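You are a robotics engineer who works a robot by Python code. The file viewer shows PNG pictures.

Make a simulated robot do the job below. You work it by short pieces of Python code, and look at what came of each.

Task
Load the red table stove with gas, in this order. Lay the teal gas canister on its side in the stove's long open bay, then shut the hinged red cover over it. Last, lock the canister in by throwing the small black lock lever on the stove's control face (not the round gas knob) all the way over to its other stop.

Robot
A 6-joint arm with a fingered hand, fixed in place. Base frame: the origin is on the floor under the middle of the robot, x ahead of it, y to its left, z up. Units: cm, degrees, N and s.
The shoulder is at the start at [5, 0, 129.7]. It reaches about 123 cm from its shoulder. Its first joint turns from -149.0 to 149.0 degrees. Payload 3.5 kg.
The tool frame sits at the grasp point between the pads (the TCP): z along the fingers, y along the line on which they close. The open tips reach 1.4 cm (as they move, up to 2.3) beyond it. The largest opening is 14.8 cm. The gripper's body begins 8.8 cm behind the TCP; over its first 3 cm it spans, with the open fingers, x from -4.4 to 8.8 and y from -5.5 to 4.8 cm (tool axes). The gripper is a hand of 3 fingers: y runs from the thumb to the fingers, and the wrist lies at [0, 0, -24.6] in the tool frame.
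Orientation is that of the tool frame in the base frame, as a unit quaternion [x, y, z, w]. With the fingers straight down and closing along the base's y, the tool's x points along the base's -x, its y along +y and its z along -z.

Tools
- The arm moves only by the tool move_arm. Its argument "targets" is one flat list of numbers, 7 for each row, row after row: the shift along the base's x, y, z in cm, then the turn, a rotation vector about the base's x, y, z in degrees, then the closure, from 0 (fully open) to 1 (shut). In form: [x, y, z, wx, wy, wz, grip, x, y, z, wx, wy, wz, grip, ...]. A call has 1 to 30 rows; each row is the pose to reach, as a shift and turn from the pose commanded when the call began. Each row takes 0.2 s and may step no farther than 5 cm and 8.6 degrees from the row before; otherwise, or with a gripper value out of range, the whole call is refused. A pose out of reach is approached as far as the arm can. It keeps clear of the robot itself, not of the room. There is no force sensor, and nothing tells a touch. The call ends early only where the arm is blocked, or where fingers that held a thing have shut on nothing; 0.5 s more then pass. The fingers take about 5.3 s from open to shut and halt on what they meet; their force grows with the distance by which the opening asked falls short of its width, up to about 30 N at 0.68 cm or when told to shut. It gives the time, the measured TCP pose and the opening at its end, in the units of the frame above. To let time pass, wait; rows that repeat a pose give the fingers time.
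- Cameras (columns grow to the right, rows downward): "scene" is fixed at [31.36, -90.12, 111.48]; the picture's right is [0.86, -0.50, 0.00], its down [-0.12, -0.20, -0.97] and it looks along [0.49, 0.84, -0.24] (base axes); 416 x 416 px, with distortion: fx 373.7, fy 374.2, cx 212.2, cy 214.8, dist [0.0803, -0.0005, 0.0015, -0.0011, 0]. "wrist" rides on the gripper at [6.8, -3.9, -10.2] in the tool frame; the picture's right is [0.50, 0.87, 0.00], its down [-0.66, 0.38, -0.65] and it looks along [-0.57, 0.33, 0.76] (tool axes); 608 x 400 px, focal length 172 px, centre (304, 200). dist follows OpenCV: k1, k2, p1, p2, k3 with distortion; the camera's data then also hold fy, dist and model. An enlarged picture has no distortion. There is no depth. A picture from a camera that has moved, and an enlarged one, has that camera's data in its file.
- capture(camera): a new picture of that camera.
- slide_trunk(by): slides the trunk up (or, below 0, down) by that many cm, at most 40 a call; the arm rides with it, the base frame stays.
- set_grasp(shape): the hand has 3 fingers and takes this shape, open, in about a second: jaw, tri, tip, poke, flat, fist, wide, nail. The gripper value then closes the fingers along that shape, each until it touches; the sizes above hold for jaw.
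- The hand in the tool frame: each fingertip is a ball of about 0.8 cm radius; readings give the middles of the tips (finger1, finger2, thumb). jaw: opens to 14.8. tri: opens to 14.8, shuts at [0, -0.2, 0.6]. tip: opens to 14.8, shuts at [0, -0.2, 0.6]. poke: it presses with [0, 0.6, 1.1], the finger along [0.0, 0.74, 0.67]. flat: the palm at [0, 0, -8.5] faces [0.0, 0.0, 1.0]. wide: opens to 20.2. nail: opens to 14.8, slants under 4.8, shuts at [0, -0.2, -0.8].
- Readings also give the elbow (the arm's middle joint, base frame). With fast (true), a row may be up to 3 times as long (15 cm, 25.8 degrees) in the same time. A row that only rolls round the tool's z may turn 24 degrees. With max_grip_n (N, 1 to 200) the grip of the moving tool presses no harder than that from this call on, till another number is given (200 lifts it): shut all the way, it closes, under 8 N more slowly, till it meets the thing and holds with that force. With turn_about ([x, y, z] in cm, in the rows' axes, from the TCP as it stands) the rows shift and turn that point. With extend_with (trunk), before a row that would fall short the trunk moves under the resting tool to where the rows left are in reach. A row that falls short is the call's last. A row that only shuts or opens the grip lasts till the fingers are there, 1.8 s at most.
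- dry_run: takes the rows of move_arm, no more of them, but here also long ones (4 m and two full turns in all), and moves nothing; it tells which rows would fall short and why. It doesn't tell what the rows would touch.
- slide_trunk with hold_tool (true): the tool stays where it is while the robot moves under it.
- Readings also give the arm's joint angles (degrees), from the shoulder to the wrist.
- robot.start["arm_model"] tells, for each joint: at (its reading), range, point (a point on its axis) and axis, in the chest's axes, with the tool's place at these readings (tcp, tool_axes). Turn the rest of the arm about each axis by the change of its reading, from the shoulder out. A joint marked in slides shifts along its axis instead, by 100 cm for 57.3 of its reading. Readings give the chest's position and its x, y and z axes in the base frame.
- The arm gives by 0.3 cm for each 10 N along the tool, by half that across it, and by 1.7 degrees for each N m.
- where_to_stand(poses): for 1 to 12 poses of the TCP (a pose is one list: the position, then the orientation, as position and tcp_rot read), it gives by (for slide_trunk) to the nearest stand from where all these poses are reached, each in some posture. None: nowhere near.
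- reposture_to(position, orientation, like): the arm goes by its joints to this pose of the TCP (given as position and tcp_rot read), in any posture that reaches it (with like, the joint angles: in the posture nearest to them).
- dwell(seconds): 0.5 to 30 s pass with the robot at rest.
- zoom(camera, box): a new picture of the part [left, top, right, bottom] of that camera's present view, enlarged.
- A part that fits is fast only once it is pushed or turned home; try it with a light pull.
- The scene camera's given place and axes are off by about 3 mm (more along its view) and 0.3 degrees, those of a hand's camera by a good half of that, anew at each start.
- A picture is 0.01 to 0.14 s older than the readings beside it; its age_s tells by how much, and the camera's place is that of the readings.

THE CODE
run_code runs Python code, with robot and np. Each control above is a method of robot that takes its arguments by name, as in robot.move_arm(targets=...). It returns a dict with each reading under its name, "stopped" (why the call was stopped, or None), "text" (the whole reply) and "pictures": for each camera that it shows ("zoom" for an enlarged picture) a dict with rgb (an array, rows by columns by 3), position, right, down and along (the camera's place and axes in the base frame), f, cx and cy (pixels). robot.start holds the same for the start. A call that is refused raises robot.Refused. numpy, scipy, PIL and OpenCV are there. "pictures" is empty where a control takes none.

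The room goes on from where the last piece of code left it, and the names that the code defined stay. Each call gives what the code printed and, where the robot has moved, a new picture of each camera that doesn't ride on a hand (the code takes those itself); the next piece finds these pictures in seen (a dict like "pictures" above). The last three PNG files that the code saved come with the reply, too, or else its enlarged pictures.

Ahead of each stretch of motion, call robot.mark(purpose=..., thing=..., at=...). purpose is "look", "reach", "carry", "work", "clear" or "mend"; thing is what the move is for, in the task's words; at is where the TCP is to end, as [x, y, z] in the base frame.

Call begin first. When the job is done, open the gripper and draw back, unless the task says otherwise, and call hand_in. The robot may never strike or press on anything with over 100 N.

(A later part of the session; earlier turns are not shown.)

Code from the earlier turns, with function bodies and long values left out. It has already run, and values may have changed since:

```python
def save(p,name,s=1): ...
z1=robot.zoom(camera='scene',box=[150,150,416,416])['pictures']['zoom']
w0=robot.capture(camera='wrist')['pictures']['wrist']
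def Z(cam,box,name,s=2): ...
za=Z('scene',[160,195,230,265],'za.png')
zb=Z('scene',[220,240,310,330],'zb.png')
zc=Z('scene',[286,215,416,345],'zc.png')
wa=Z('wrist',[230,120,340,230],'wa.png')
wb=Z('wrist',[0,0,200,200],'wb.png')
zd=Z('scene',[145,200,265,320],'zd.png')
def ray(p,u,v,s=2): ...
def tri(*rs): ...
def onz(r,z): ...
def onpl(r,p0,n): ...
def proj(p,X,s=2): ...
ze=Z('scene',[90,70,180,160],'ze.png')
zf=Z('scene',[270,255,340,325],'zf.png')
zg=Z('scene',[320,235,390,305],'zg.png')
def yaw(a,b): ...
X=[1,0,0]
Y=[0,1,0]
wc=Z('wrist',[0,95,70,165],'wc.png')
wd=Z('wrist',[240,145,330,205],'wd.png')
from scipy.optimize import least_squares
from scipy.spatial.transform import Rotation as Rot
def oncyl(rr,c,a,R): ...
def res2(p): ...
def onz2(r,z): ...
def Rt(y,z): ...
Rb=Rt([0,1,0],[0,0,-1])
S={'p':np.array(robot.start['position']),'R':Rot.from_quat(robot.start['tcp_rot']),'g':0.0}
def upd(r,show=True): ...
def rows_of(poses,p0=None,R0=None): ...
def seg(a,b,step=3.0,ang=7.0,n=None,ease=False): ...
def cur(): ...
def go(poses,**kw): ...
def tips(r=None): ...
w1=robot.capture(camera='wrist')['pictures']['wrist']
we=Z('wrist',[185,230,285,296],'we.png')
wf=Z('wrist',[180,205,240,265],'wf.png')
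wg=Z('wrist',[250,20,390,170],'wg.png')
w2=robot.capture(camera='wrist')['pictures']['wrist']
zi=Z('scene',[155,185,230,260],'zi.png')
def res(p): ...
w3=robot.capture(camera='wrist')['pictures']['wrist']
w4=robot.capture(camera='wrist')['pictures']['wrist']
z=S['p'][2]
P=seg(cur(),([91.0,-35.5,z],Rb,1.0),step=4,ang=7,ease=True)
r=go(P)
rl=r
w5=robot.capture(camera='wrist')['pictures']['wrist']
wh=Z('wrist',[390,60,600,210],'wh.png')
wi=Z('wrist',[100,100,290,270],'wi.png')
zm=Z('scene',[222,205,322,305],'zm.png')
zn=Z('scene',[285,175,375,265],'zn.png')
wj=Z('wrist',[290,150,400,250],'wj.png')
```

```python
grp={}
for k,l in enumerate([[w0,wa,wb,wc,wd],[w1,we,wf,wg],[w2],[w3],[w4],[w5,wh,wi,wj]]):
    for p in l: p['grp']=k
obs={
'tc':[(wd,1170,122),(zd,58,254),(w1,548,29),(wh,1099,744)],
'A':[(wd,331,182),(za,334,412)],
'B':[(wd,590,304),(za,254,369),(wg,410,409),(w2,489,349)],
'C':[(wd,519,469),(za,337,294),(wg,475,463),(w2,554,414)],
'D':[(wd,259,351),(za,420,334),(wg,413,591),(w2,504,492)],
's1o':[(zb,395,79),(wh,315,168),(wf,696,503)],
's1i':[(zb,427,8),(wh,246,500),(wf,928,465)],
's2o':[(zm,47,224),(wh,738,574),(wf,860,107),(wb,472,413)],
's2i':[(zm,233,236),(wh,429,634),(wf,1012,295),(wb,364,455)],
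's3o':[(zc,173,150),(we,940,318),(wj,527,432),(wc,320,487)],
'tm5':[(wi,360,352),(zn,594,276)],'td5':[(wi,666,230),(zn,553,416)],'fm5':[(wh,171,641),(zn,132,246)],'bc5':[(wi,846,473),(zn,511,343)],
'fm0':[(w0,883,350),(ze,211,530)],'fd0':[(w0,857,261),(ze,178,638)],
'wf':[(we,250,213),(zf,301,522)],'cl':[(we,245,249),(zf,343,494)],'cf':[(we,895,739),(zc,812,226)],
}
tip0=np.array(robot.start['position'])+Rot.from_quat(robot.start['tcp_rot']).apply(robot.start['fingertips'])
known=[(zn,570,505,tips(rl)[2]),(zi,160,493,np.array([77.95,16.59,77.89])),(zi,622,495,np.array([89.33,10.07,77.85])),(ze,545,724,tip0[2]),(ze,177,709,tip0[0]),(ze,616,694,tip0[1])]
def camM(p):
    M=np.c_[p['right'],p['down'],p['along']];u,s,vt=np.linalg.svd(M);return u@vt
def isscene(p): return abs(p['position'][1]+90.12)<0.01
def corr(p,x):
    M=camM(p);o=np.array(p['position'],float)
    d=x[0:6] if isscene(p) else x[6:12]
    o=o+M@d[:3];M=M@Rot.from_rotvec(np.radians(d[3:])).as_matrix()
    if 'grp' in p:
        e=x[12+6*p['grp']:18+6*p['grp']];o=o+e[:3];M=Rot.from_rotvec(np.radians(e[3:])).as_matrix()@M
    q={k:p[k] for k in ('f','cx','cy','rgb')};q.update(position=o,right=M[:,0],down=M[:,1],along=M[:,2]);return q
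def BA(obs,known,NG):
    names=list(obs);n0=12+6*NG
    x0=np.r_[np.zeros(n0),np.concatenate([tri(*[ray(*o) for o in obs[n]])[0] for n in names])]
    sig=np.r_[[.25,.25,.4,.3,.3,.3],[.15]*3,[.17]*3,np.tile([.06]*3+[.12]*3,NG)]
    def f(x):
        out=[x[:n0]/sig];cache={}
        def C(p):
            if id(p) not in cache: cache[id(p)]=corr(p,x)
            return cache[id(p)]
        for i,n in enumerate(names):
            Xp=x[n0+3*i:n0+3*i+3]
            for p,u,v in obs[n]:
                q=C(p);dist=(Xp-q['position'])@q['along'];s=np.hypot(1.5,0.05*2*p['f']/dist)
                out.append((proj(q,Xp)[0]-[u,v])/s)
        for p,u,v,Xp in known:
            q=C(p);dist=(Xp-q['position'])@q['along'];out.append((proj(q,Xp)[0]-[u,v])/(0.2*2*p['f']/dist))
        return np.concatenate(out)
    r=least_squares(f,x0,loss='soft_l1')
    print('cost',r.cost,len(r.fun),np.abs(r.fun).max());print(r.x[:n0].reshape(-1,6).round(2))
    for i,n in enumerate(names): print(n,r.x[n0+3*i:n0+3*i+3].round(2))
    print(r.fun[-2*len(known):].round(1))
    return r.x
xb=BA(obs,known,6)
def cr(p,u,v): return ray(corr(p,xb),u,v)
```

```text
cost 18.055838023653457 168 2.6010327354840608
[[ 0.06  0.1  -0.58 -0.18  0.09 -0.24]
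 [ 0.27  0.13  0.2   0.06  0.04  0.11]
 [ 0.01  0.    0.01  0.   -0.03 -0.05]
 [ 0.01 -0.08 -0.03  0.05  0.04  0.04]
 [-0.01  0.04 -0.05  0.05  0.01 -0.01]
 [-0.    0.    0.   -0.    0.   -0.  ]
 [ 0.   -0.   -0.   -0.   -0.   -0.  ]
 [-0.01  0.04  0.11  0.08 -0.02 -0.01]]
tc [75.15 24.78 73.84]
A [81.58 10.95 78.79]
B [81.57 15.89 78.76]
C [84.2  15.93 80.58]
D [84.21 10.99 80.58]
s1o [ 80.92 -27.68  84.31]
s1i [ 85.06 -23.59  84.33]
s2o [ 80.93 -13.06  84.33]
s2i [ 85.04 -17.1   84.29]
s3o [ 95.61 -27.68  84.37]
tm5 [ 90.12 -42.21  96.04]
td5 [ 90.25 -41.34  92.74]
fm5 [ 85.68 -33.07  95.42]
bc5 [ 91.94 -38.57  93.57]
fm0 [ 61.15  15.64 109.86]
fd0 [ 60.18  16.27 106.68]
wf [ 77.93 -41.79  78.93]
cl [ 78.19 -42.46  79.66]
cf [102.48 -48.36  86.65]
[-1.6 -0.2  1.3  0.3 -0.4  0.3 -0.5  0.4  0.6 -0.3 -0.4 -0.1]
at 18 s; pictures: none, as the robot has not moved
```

```python
def line_x(*rs):
    # a line parallel to x seen by several rays: solve y,z
    A=[];b=[]
    for o,d in rs:
        n=np.cross(d,[1,0,0]);n/=np.linalg.norm(n);A.append(n[1:]);b.append(n@o)
    s=np.linalg.lstsq(np.array(A),np.array(b),rcond=None)[0];return s.round(2),(np.array(A)@s-b).round(2)
print('cover top edge',line_x(cr(zc,272,366),cr(zc,810,224),cr(we,260,606),cr(we,860,735),cr(wi,285,0),cr(wi,308,285)))
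print('cover inner bend',line_x(cr(we,243,272),cr(we,935,458),cr(wi,703,0),cr(wi,676,150),cr(w5,474,0)))
print('cover low edge',line_x(cr(we,250,246),cr(we,975,443),cr(zf,345,486),cr(zf,570,419)))
print('body edge',line_x(cr(we,300,102),cr(we,1040,320)), onz(cr(we,300,102),80.8),onz(cr(we,1040,320),80.8))
print('support foot',tri(cr(zb,394,193),cr(wh,218,142)))
for zt in (78.9,79.2):
  print(zt,'inner wall top',[onz(cr(zf,*p),zt) for p in [(200,278),(830,110),(165,260)]],[onz(cr(zg,*p),zt) for p in [(300,340),(292,320),(320,331),(385,356)]])
  print('  wall far corner outer/inner',onz(cr(we,989,418),zt),onz(cr(we,978,402),zt),'front inner',onz(cr(we,278,210),zt),onz(cr(we,600,305),zt),onz(cr(we,600,313),zt),onz(cr(we,1060,330),zt))
print('socket end',onpl(cr(we,325,165),[0,-37.2,0],Y),onpl(cr(we,316,191),[0,-37.2,0],Y))
print('floor',[onpl(cr(zf,*p),[0,-33.2,0],Y) for p in [(290,418),(610,328)]])
print('bottom',onpl(cr(zf,295,757),[0,-41.8,0],Y),onpl(cr(zc,582,493),[0,-41.8,0],Y))
sil=[cr(w5,536,52),cr(wi,838,0),cr(wi,700,430),cr(w5,763,225),cr(wj,470,250),cr(wj,100,712),cr(zn,240,351),cr(zn,560,301),cr(zn,300,647),cr(zn,690,562)]
def res(p):
    c=np.array([91,p[0],p[1]]);a=np.array([1,p[2],p[3]]);a/=np.linalg.norm(a)
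    out=[]
    for o,d in sil:
        n=np.cross(d,a);n/=np.linalg.norm(n);out.append(abs((o-c)@n)-p[4])
    return out
rr=least_squares(res,[-37.3,90.6,0,0,3.3]);print(rr.x.round(3),rr.fun.round(2))
c=np.array([91,*rr.x[:2]]);a=np.array([1,*rr.x[2:4]])
print('stem tip',tri(cr(zn,49,537),(c,a/np.linalg.norm(a))),'collar face',tri(cr(zn,88,530),(c,a/np.linalg.norm(a))))
print('base',oncyl(cr(zn,787,430),c,a,rr.x[4]),oncyl(cr(wi,790,771),c,a,rr.x[4]))
```

```text
cover top edge (array([-48.78,  86.85]), array([ 0.04,  0.  , -0.02,  0.09, -0.02, -0.03]))
cover inner bend (array([-45.51,  78.74]), array([-0.01,  0.02, -0.05,  0.06, -0.  ]))
cover low edge (array([-42.21,  79.64]), array([-0.03,  0.03, -0.01,  0.01]))
body edge (array([ 23.34, 115.3 ]), array([0., 0.])) [ 78.34 -32.24  80.8 ] [ 99.82 -32.12  80.8 ]
support foot (array([ 80.96, -27.69,  81.39]), [0.01, 0.01])
78.9 inner wall top [array([ 83.12, -33.45,  78.9 ]), array([ 99.66, -33.26,  78.9 ]), array([ 83.11, -32.51,  78.9 ])] [array([101.04, -33.46,  78.9 ]), array([101.79, -32.61,  78.9 ]), array([101.79, -33.32,  78.9 ]), array([101.82, -34.91,  78.9 ])]
  wall far corner outer/inner [101.71 -41.7   78.9 ] [101.   -40.91  78.9 ] front inner [ 78.6  -41.19  78.9 ] [ 88.42 -41.45  78.9 ] [ 88.54 -41.91  78.9 ] [101.6  -35.39  78.9 ]
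79.2 inner wall top [array([ 82.65, -33.98,  79.2 ]), array([ 99.03, -33.79,  79.2 ]), array([ 82.64, -33.04,  79.2 ])] [array([100.4 , -33.99,  79.2 ]), array([101.14, -33.14,  79.2 ]), array([101.14, -33.84,  79.2 ]), array([101.17, -35.42,  79.2 ])]
  wall far corner outer/inner [101.55 -41.16  79.2 ] [100.84 -40.38  79.2 ] front inner [ 78.63 -40.65  79.2 ] [ 88.36 -40.92  79.2 ] [ 88.49 -41.37  79.2 ] [101.43 -34.91  79.2 ]
socket end [ 79.4  -37.2   79.43] [ 79.49 -37.2   80.28]
floor [array([ 85.76, -33.2 ,  75.44]), array([ 94.01, -33.2 ,  75.43])]
bottom [ 78.15 -41.8   74.75] [101.99 -41.8   74.8 ]
[-3.7378e+01  9.0514e+01 -6.0000e-03  7.0000e-03  3.3250e+00] [-0.02  0.01  0.04 -0.03  0.02  0.04 -0.01 -0.04 -0.02 -0.01]
stem tip (array([ 79.81, -37.3 ,  90.47]), [0.04, 0.04]) collar face (array([ 80.89, -37.31,  90.48]), [0.03, 0.03])
base [ 98.98 -40.7   91.16] [ 98.84 -37.3   93.89]
at 18 s; pictures: none, as the robot has not moved
```

```python
robot.mark(purpose='carry',thing='teal gas canister',at=[91.55,-35.4,80.8])
r=upd(robot.move_arm(targets=[0.6,0,0,0,0,0,1.0]),False);print(r['position'])
r=upd(robot.slide_trunk(by=-8.0));print(tips());rm=r
w6=robot.capture(camera='wrist')['pictures']['wrist'];save(w6,'w6.png',2)
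zo=Z('scene',[266,205,386,325],'zo.png')
```

```text
[91.67, -35.44, 91.26]
t: 19.7
position: [91.54, -35.39, 83.12]
tcp_rot: [0.0, 1.0, 0.001, -0.002]
grip_width: 7.52
shape: jaw
fingertips: [[2.43, 1.76, 0.25], [-2.41, 1.7, 0.29], [-0.05, -5.82, 0.55]]
joint angles: [22.2, 0.0, 14.2, 14.2, 0.0, -90.2, -112.2]
elbow: [82.3, -31.44, 107.65]
trunk travel left (down, up): [-59.1, 37.9]
chest position: [-0.01, -0.1, 107.66]
chest axes: [[1.0, 0.0, -0.0004], [0.0, 1.0, 0.0001], [0.0004, -0.0001, 1.0]]
[[ 89.11 -33.63  82.88]
 [ 93.95 -33.69  82.82]
 [ 91.59 -41.21  82.56]]
zo.png (416, 416, 3) 1308.6 -185.1 34.2
at 20 s; pictures: scene, w6.png, zo.png
```

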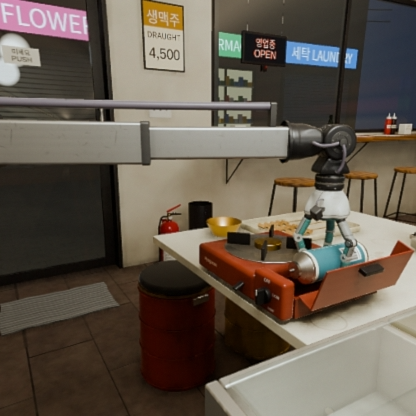

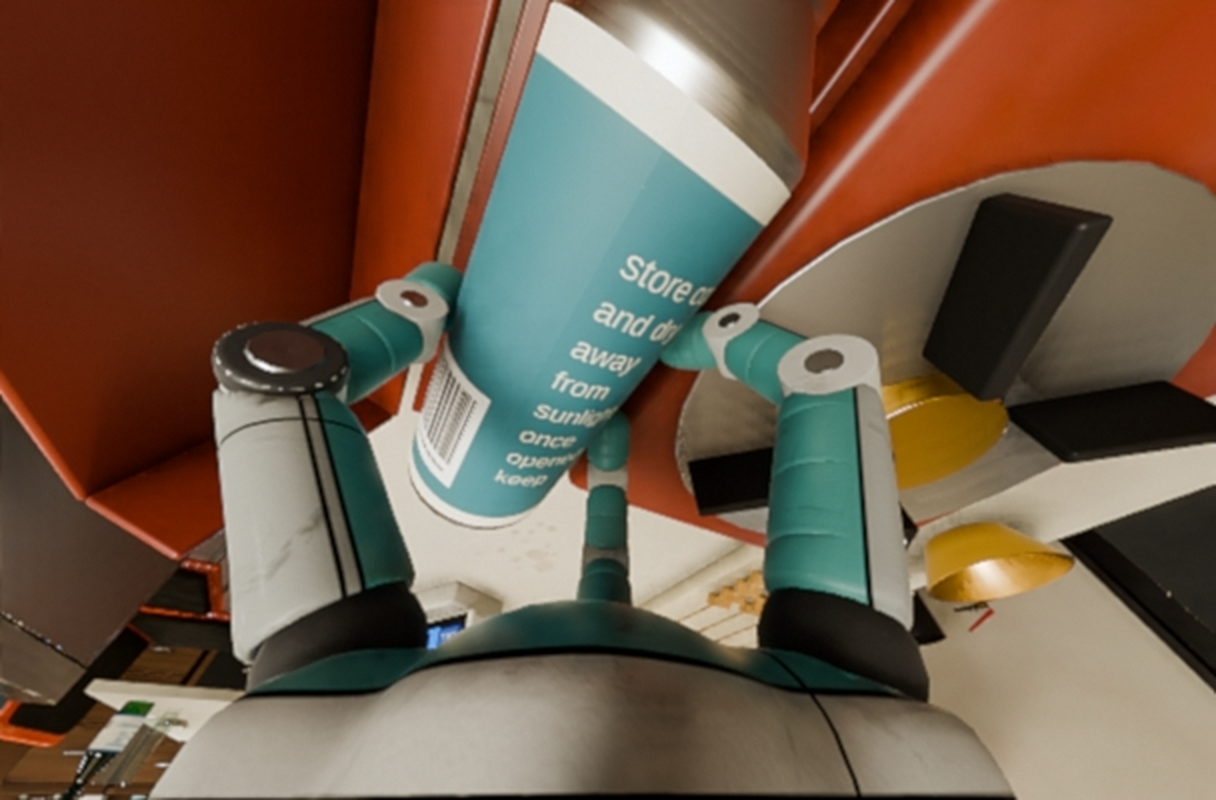

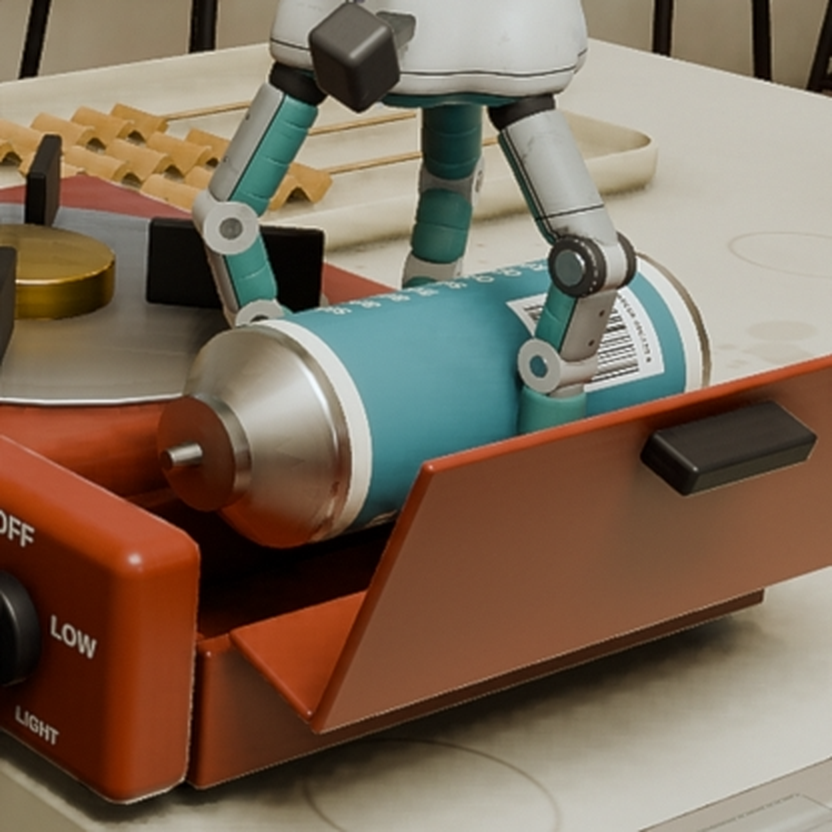

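```python
print('outer wall outer edge',line_x(cr(w6,526,0),cr(w6,453,258),cr(we,600,313),cr(zf,310,520)))
print('outer wall inner edge',line_x(cr(w6,540,0),cr(w6,470,235),cr(we,600,305)))
print('cover edge',line_x(cr(w6,501,0),cr(w6,437,255),cr(we,250,246),cr(zf,345,486)))
print('inner wall',line_x(cr(w6,888,0),cr(w6,812,108),cr(zf,200,278),cr(zf,830,110)))
print('inner wall back',line_x(cr(w6,915,0),cr(w6,812,132),cr(zf,165,260)))
print('cover far corners',tri(cr(w6,84,501),cr(zc,812,226),cr(we,895,739)),tri(cr(w6,177,560),cr(zc,719,160)))
print('s1o',tri(cr(w6,1100,220),cr(zb,395,79)))
print('cover near corner',onpl(cr(zf,680,203),[0,-48.8,0],Y),onpl(cr(zf,490,660),[78.3,0,0],X))
for x0 in (87.6,88.0,88.3):
  print(x0,'tab',[onpl(cr(zg,*p),[x0,0,0],X) for p in [(478,388),(457,430),(553,450),(533,494)]])
```

```text
outer wall outer edge (array([-41.9 ,  78.96]), array([-0.01, -0.04,  0.05,  0.04]))
outer wall inner edge (array([-41.61,  78.81]), array([ 0., -0.,  0.]))
cover edge (array([-42.32,  79.66]), array([-0.01, -0.03,  0.04,  0.03]))
inner wall (array([-33.2 ,  78.81]), array([-0.04,  0.04, -0.05,  0.05]))
inner wall back (array([-32.71,  79.01]), array([ 0.03, -0.03, -0.  ]))
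cover far corners (array([102.35, -48.67,  86.69]), [0.28, 0.25, 0.26]) (array([101.76, -45.44,  88.05]), [0.07, 0.07])
s1o (array([ 80.95, -27.61,  84.26]), [0.02, 0.02])
cover near corner [ 78.15 -48.8   86.89] [ 78.3  -45.7   78.24]
87.6 tab [array([ 87.6 , -47.89,  85.53]), array([ 87.6 , -47.59,  84.73]), array([ 87.6 , -49.33,  85.02]), array([ 87.6 , -49.06,  84.2 ])]
88.0 tab [array([ 88.  , -47.58,  85.35]), array([ 88.  , -47.28,  84.54]), array([ 88.  , -49.04,  84.84]), array([ 88.  , -48.77,  84.01])]
88.3 tab [array([ 88.3 , -47.36,  85.21]), array([ 88.3 , -47.05,  84.4 ]), array([ 88.3 , -48.82,  84.69]), array([ 88.3 , -48.55,  83.86])]
at 20 s; pictures: none, as the robot has not moved
```

```python
robot.mark(purpose='carry',thing='teal gas canister',at=[91.55,-35.4,80.7])
r=upd(robot.slide_trunk(by=-2.45));print(tips())
zp=Z('scene',[266,205,386,325],'zp.png')
robot.mark(purpose='clear',thing='teal gas canister',at=[91.55,-35.9,80.7])
r=upd(robot.move_arm(targets=[0,-0.1,0,0,0,0,0.46, 0,-0.3,0,0,0,0,0.40, 0,-0.5,0,0,0,0,0.34]));S['g']=0.34;print(tips())
w7=robot.capture(camera='wrist')['pictures']['wrist'];save(w7,'w7.png',2)
zq=Z('scene',[266,205,386,325],'zq.png')
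```

```text
t: 20.6
position: [91.56, -35.55, 80.63]
tcp_rot: [0.0, 1.0, 0.001, -0.002]
grip_width: 7.55
shape: jaw
fingertips: [[2.38, 1.69, 0.34], [-2.41, 1.7, 0.29], [-0.05, -5.82, 0.55]]
joint angles: [22.3, 0.0, 14.2, 14.2, 0.0, -90.2, -112.3]
elbow: [82.23, -31.62, 105.49]
trunk travel left (down, up): [-56.7, 40.3]
chest position: [0.06, 0.11, 105.36]
chest axes: [[1.0, -0.0004, -0.0003], [0.0004, 1.0, 0.0002], [0.0003, -0.0002, 1.0]]
[[ 89.18 -33.86  80.3 ]
 [ 93.97 -33.85  80.33]
 [ 91.61 -41.37  80.07]]
zp.png (416, 416, 3) 1308.6 -185.1 34.2
t: 22.1
position: [91.69, -36.0, 80.69]
tcp_rot: [0.001, 1.0, 0.0, -0.001]
grip_width: 9.91
shape: jaw
fingertips: [[5.06, 2.4, 0.6], [-5.0, 2.42, 0.55], [-0.02, -5.78, 0.68]]
joint angles: [22.5, 0.0, 14.3, 14.3, -0.2, -90.1, -112.5]
elbow: [82.79, -32.32, 105.01]
joints allow a turn about the tool's z of: [280.0, -60.0]
trunk travel left (down, up): [-56.7, 40.3]
chest position: [-0.04, -0.02, 105.18]
chest axes: [[1.0, -0.0001, 0.0009], [0.0001, 1.0, -0.0001], [-0.0009, 0.0001, 1.0]]
[[ 86.63 -33.59  80.1 ]
 [ 96.69 -33.59  80.13]
 [ 91.7  -41.78  80.01]]
zq.png (416, 416, 3) 1308.6 -185.1 34.2
at 22 s; pictures: scene, zp.png, w7.png, zq.png
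```

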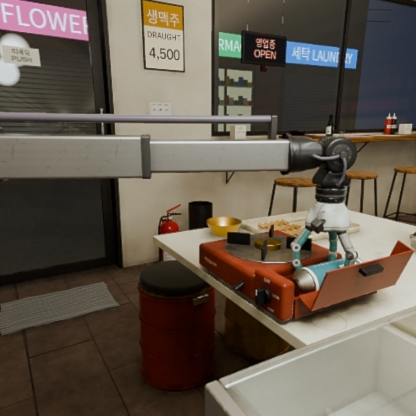

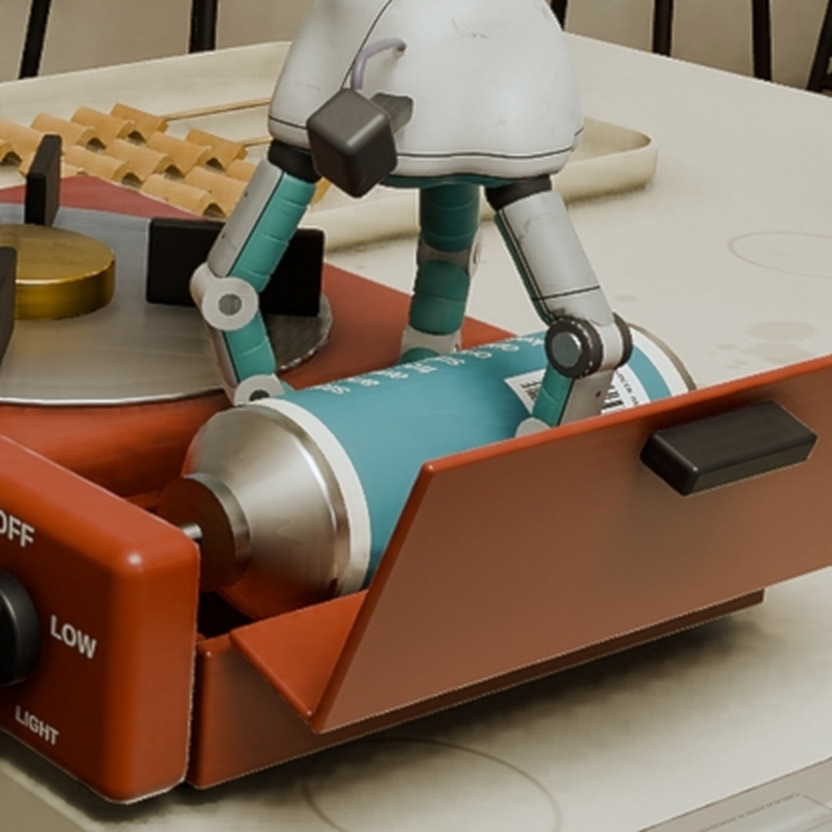

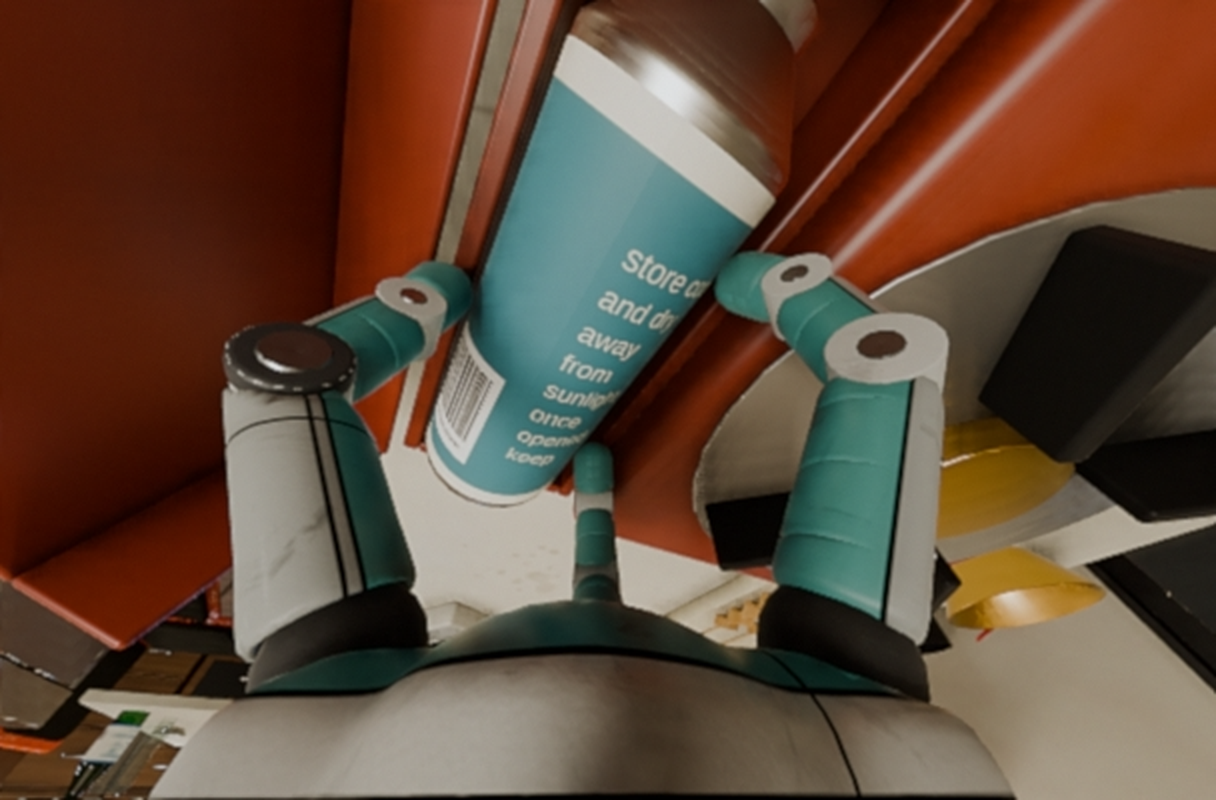

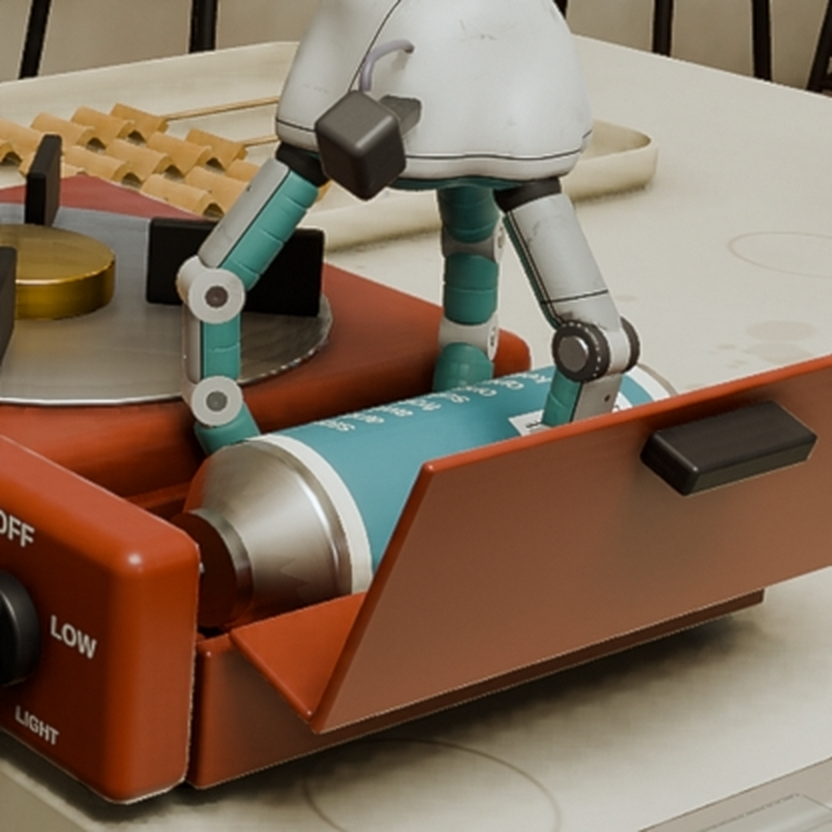

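```python
robot.mark(purpose='clear',thing='teal gas canister',at=[91.6,-36.0,89.7])
r=upd(robot.slide_trunk(by=9.0),False);print(r['position'],r['fingertips'])
robot.mark(purpose='reach',thing='hinged red cover',at=[91.6,-36.0,89.7])
r=upd(robot.set_grasp(shape='poke'));S['g']=0.0;print(tips());rn=r
w8=robot.capture(camera='wrist')['pictures']['wrist'];save(w8,'w8.png',2)
zr=Z('scene',[266,165,416,315],'zr.png')
print('freezer edge',line_x(cr(z1,300,690),cr(z1,830,489),cr(w5,0,400),cr(w5,148,600),cr(w6,0,617),cr(we,290,697),cr(we,740,795)))
```

```text
[91.7, -35.9, 89.57] [[4.88, 2.68, 0.62], [-4.86, 2.83, 0.56], [0.02, -5.68, 0.6]]
t: 25.3
position: [91.69, -35.9, 89.58]
tcp_rot: [0.0, 1.0, 0.001, -0.002]
grip_width: 0.0
shape: poke
fingertips: [[1.45, 0.96, -3.01], [-1.64, 0.97, -3.05], [-0.01, 0.18, 0.53]]
joint angles: [22.5, 0.0, 14.3, 14.3, 0.0, -90.2, -112.5]
elbow: [82.44, -32.07, 114.44]
trunk travel left (down, up): [-65.7, 31.3]
chest position: [0.04, -0.05, 114.13]
chest axes: [[1.0, 0.0, 0.0], [0.0, 1.0, 0.0], [0.0, 0.0, 1.0]]
[[ 90.25 -34.95  92.6 ]
 [ 93.34 -34.94  92.63]
 [ 91.7  -35.72  89.05]]
zr.png (416, 416, 3) 1044.6 -145.5 138.5
freezer edge (array([-61.83,  85.42]), array([ 0.3 ,  0.22, -1.02, -1.13,  0.53,  0.97,  0.84]))
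at 25 s; pictures: scene, w8.png, zr.png
```

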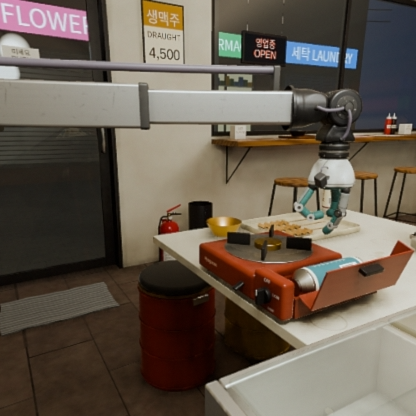

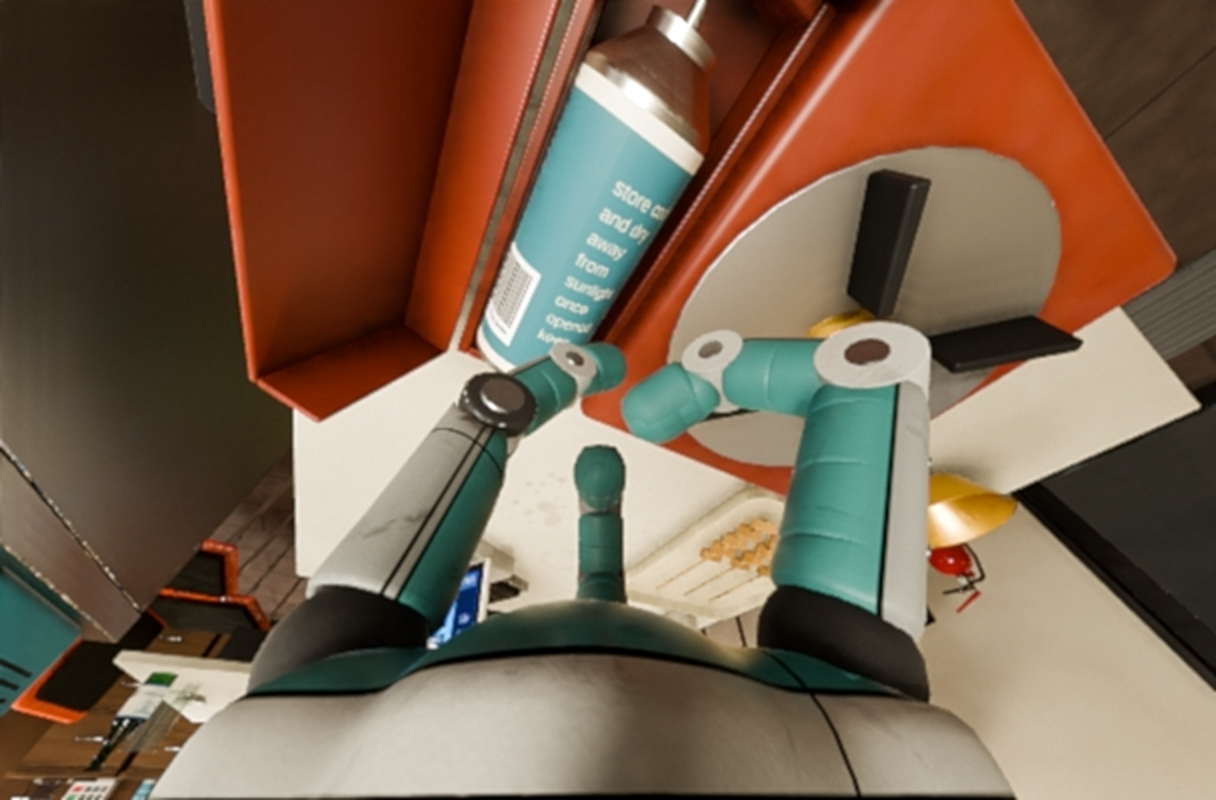

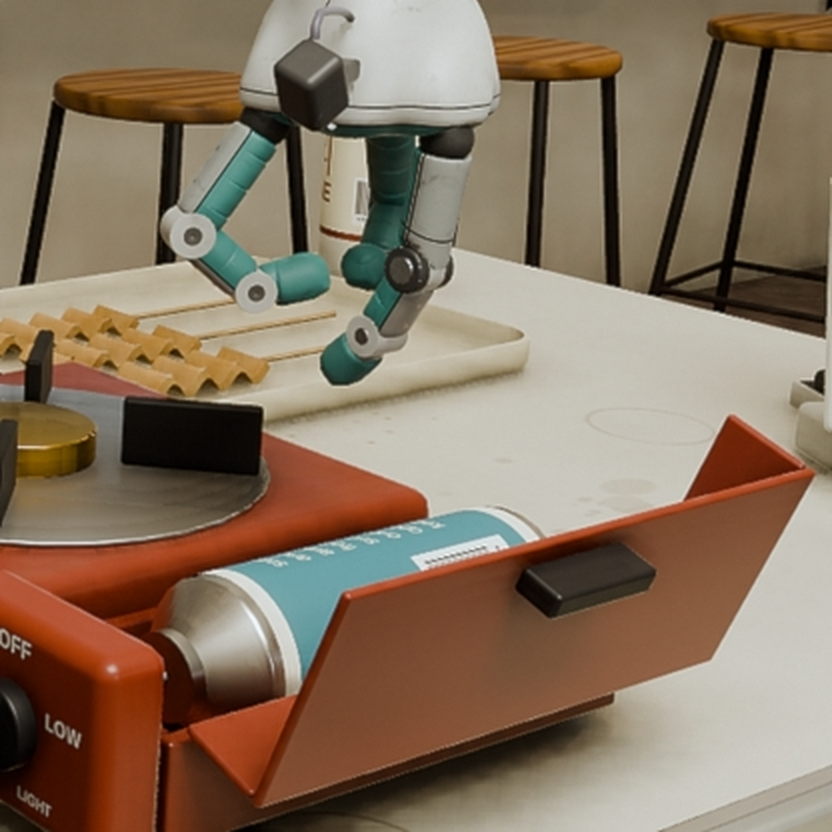

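```python
sil=[cr(w8,574,85),cr(w8,495,280),cr(w8,695,175),cr(w8,590,340),cr(zr,240,565),cr(zr,480,508)]
def res(p):
    c=np.array([91,p[0],p[1]]);a=np.array([1,p[2],p[3]]);a/=np.linalg.norm(a)
    return [abs((o-c)@(np.cross(d,a)/np.linalg.norm(np.cross(d,a))))-3.32 for o,d in sil]
rr=least_squares(res,[-37.3,79,0,0]);print('can',rr.x.round(3),rr.fun.round(2))
TIP=np.array([0,0.18,0.53]);WR=np.array([0,0,-24.6])
H=np.array([-42.2,79.1]);XP=85.3
def arc(th,s=7.5,d=4.37):
    th=np.radians(th);return np.r_[XP,H+s*np.array([np.cos(th),np.sin(th)])+d*np.array([-np.sin(th),np.cos(th)])]
from scipy.optimize import brentq
def pose_tip(tp,zw):
    f=lambda ph: (Rot.from_rotvec([ph,0,0])*Rb).apply(TIP-WR)[2]+zw-tp[2]
    ph=brentq(f,0,1.2) if f(0)<0 else 0.0
    R=Rot.from_rotvec([ph,0,0])*Rb
    p=tp-R.apply(TIP);p[2]=zw-R.apply(WR)[2]
    return (p,R,0.0)
ZW=arc(0)[2]+25.13-0.1
zw_now=(S['p']+S['R'].apply(WR))[2];print(ZW,zw_now)
t0=arc(110)+[0,-1.8,0]
p0=pose_tip(t0+[0,0,zw_now-ZW],zw_now)
P=seg(cur(),p0,step=3.5,ang=7,ease=True)
print(len(P),p0[0],robot.dry_run(targets=rows_of(P))['text'])
if abs(rr.x[1]-78.9)<0.5:
    robot.mark(purpose='reach',thing='hinged red cover',at=[float(v) for v in pose_tip(t0,ZW)[0]])
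    r=go(P);print(tips())
    w9=robot.capture(camera='wrist')['pictures']['wrist'];save(w9,'w9.png',2)
```

```text
can [-3.7482e+01  7.8768e+01 -1.8000e-02 -1.0000e-03] [ 0.08  0.16  0.1   0.2  -0.06 -0.04]
108.5 114.17975400123001
8 [ 85.3        -51.00643532  90.78136333] would fall short: row 4 (row 4: the arm is stretched; short by 3.1 cm and 3.0 degrees; no clear posture reaches the last pose from here; with extend_with the robot looks for a place from which the rows are in reach)
fingertips at the last pose, as now bent (base frame): [[83.8, -51.0, 94.0], [86.9, -51.1, 94.1], [85.3, -50.6, 90.5]]
stopped: None
t: 27.2
position: [89.62, -40.52, 89.76]
tcp_rot: [0.0, 0.999, 0.05, -0.002]
grip_width: 0.0
shape: poke
fingertips: [[1.61, 0.97, -3.19], [-1.7, 1.04, -3.24], [0.03, 0.02, 0.57]]
joint angles: [26.9, 0.0, 14.6, 14.6, 5.0, -92.8, -116.7]
elbow: [81.25, -38.31, 114.07]
out of reach, approached as far as the arm can: row 4 (row 4: the arm is stretched; short by 3.2 cm and 3.0 degrees)
joints allow a turn about the tool's z of: [280.0, -50.0]
trunk travel left (down, up): [-65.7, 31.3]
chest position: [0.05, -0.06, 114.13]
chest axes: [[1.0, 0.0, -0.0001], [0.0, 1.0, 0.0001], [0.0001, -0.0001, 1.0]]
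[[ 88.02 -39.87  93.04]
 [ 91.33 -39.81  93.08]
 [ 89.59 -40.44  89.19]]
at 27 s; pictures: scene, w9.png
```

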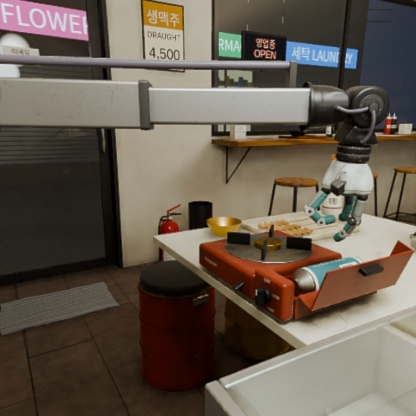

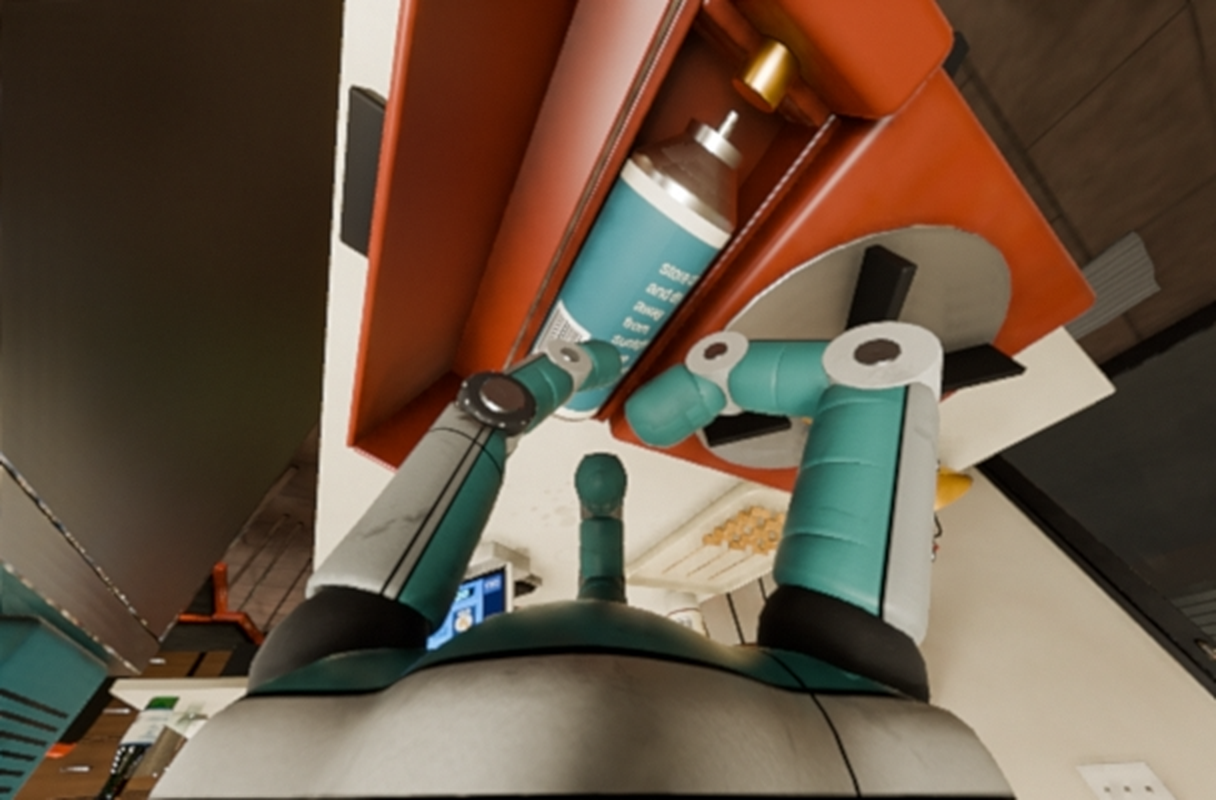

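```python
def wrist(pose): return pose[0]+pose[1].apply(WR)
def segw(a,b,step=3.0,ang=7.0,n=None,ease=False):
    wa_,wb_=wrist(a),wrist(b);wb_[2]=wa_[2]
    k=1.57 if ease else 1
    if n is None:
        n=int(max(1,np.ceil(k*max(np.linalg.norm(wb_-wa_),np.linalg.norm(np.array(b[0])-a[0]))/step),np.ceil(k*np.degrees((b[1]*a[1].inv()).magnitude())/ang)))
    return [(w-R.apply(WR),R,g) for w,R,g in seg((wa_,a[1],a[2]),(wb_,b[1],b[2]),n=n,ease=ease)]
def ok(P):
    t=robot.dry_run(targets=rows_of(P))['text'];print(len(P),t);return t.startswith('every row')
XP=84.0
zw_now=wrist(cur())[2];dz=np.array([0,0,zw_now-ZW]);print(zw_now)
t0=arc(110)+[0,-1.8,0]
p0=pose_tip(t0+dz,zw_now)
P=segw(cur(),p0,step=4,ease=True)
ok(P)
ok(P+[pose_tip(arc(th)+dz,zw_now) for th in range(110,-1,-10)])
print('socket',tri(cr(w9,755,95),cr(we,323,163)),'stem',onz(cr(w9,734,113),78.8))
```

```text
114.2368653829816
7 every row is in reach
fingertips at the last pose, as now bent (base frame): [[82.5, -51.0, 94.3], [85.8, -51.0, 94.3], [84.1, -50.8, 90.3]]
19 would fall short: row 19 (row 19: the arm can't take that pose from this posture; short by 1.4 cm and 14.0 degrees; another posture of the arm reaches the last pose; with extend_with the robot looks for a place from which the rows are in reach)
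fingertips at the last pose, as now bent (base frame): [[82.5, -34.2, 93.1], [85.8, -34.2, 93.1], [84.1, -34.9, 89.2]]
socket (array([ 79.36, -37.32,  79.3 ]), [0.03, 0.03]) stem [ 80.27 -37.53  78.8 ]
at 27 s; pictures: scene
```

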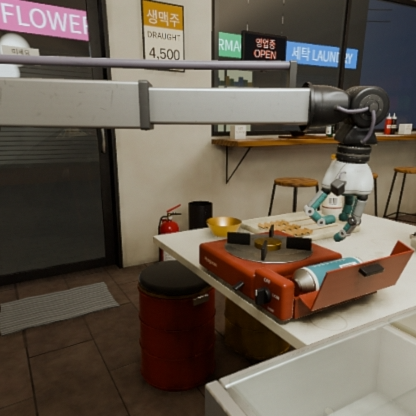

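```python
robot.mark(purpose='reach',thing='hinged red cover',at=[float(v) for v in pose_tip(t0,ZW)[0]])
r=go(P);print(tips())
if np.linalg.norm(tips()[2]-(t0+dz))<0.6:
    r=upd(robot.slide_trunk(by=float(ZW-zw_now)));print(tips(),wrist(cur()))
w10=robot.capture(camera='wrist')['pictures']['wrist'];save(w10,'w10.png',2)
zs=Z('scene',[266,185,416,335],'zs.png')
```

```text
stopped: None
t: 29.2
position: [84.07, -51.0, 90.8]
tcp_rot: [-0.001, 0.988, 0.155, 0.0]
grip_width: 0.0
shape: poke
fingertips: [[1.61, 0.97, -3.19], [-1.7, 1.04, -3.24], [0.03, 0.02, 0.57]]
joint angles: [36.5, 0.0, 15.6, 15.6, 14.5, -100.5, -125.2]
elbow: [76.04, -52.64, 114.12]
joints allow a turn about the tool's z of: [290.0, -40.0]
trunk travel left (down, up): [-65.7, 31.3]
chest position: [0.04, -0.06, 114.14]
chest axes: [[1.0, 0.0, 0.0], [0.0, 1.0, 0.0001], [0.0, -0.0001, 1.0]]
[[ 82.46 -51.06  94.13]
 [ 85.77 -51.    94.2 ]
 [ 84.04 -50.81  90.26]]
t: 30.5
position: [84.08, -51.04, 84.98]
tcp_rot: [-0.001, 0.988, 0.156, 0.0]
grip_width: 0.0
shape: poke
fingertips: [[1.61, 0.97, -3.19], [-1.7, 1.04, -3.24], [0.03, 0.02, 0.57]]
joint angles: [36.5, 0.0, 15.6, 15.6, 14.5, -100.5, -125.2]
elbow: [76.06, -52.82, 108.43]
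trunk travel left (down, up): [-59.9, 37.1]
chest position: [-0.0, -0.02, 108.48]
chest axes: [[1.0, 0.0, 0.0], [0.0, 1.0, 0.0001], [0.0, -0.0001, 1.0]]
[[ 82.47 -51.1   88.31]
 [ 85.78 -51.05  88.38]
 [ 84.05 -50.85  84.44]] [ 84.08767151 -58.61945188 108.38324444]
zs.png (416, 416, 3) 1047.4 -146.5 83.2
at 30 s; pictures: scene, w10.png, zs.png
```

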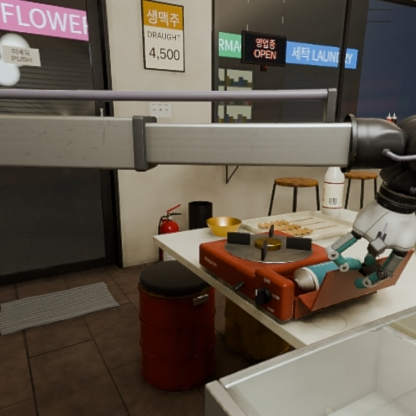

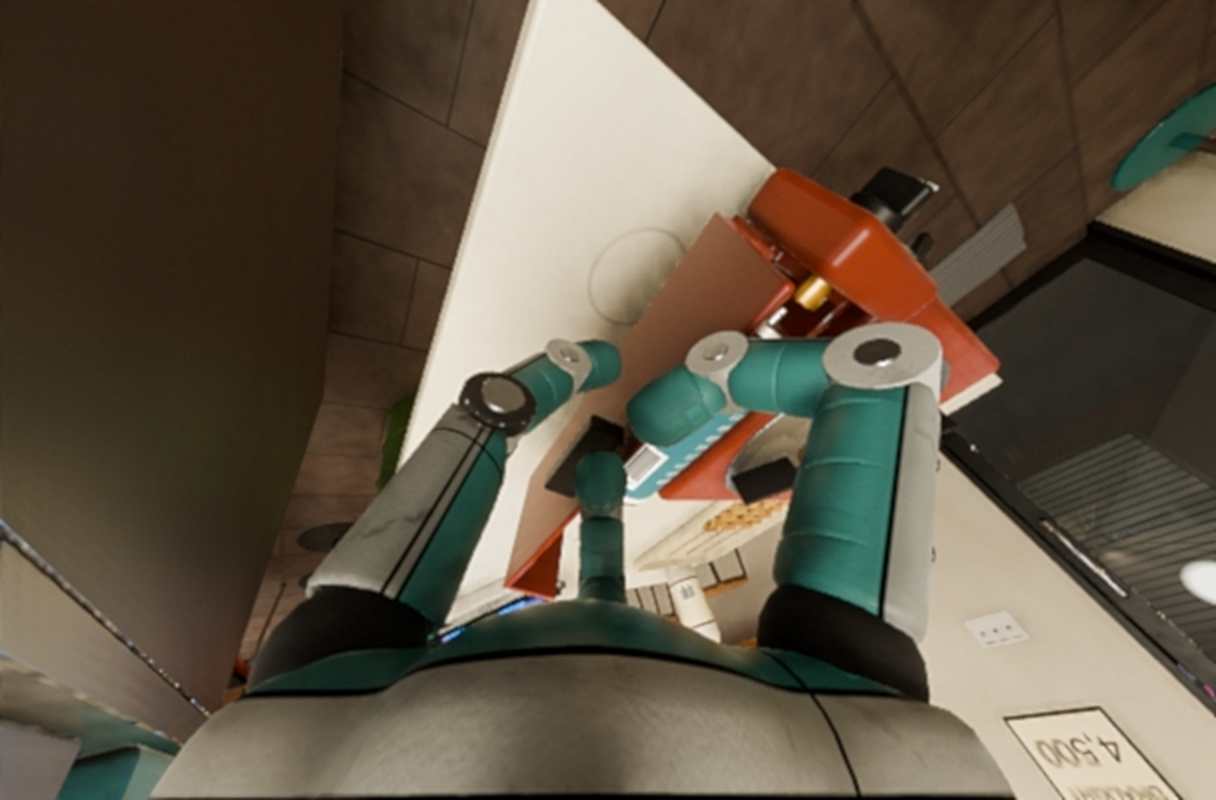

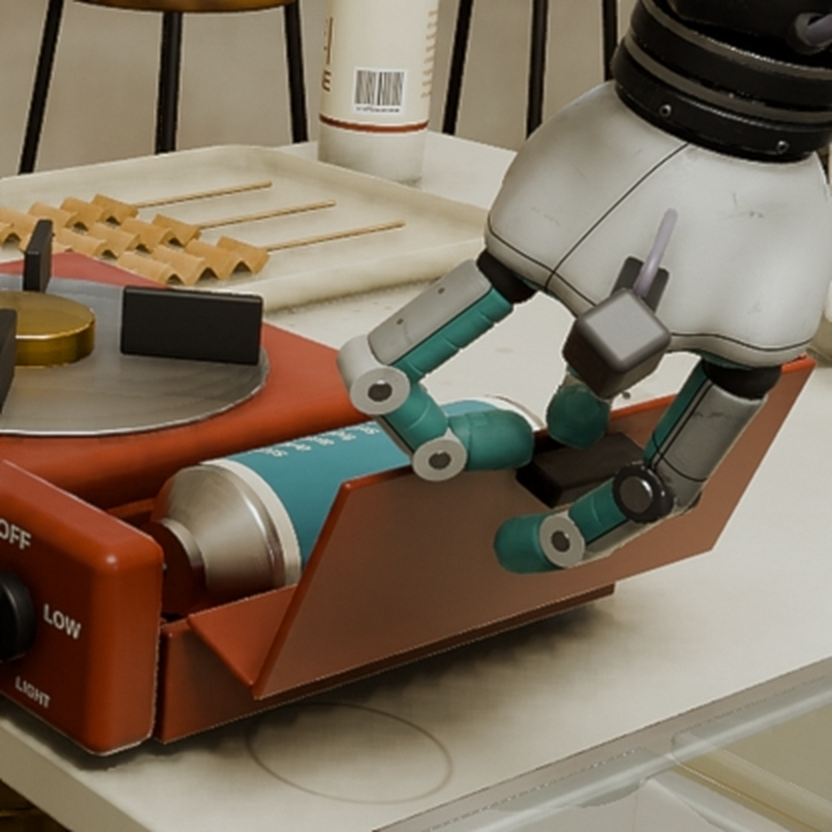

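```python
TIP=np.array([0,0.08,0.56])
ZW=wrist(cur())[2]
P=segw(cur(),pose_tip(arc(110),ZW),step=0.7)+[pose_tip(arc(th),ZW) for th in range(104,19,-6)]
if ok(P):
    robot.mark(purpose='work',thing='hinged red cover',at=[float(v) for v in P[-1][0]])
    r=go(P);print(tips(),arc(20))
w11=robot.capture(camera='wrist')['pictures']['wrist'];save(w11,'w11.png',2)
zt=Z('scene',[256,185,406,335],'zt.png')
```

```text
18 every row is in reach
fingertips at the last pose, as now bent (base frame): [[82.4, -37.4, 89.6], [85.7, -37.4, 89.6], [84.0, -36.7, 85.8]]
stopped: None
t: 34.4
position: [83.83, -36.85, 86.32]
tcp_rot: [0.002, 0.975, 0.223, 0.001]
grip_width: 0.0
shape: poke
fingertips: [[1.61, 0.97, -3.19], [-1.7, 1.04, -3.24], [0.03, 0.02, 0.57]]
joint angles: [31.1, 0.0, 13.8, 13.8, 22.5, -103.0, -118.3]
elbow: [75.41, -42.39, 108.33]
joints allow a turn about the tool's z of: [290.0, -50.0]
trunk travel left (down, up): [-59.9, 37.1]
chest position: [-0.0, -0.01, 108.5]
chest axes: [[1.0, 0.0, 0.0], [0.0, 1.0, 0.0], [0.0, 0.0, 1.0]]
[[ 82.21 -37.36  89.61]
 [ 85.52 -37.33  89.69]
 [ 83.8  -36.58  85.82]] [ 84.         -36.64693337  85.77160783]
zt.png (416, 416, 3) 1046.9 -119.2 83.1
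at 34 s; pictures: scene, w11.png, zt.png
```

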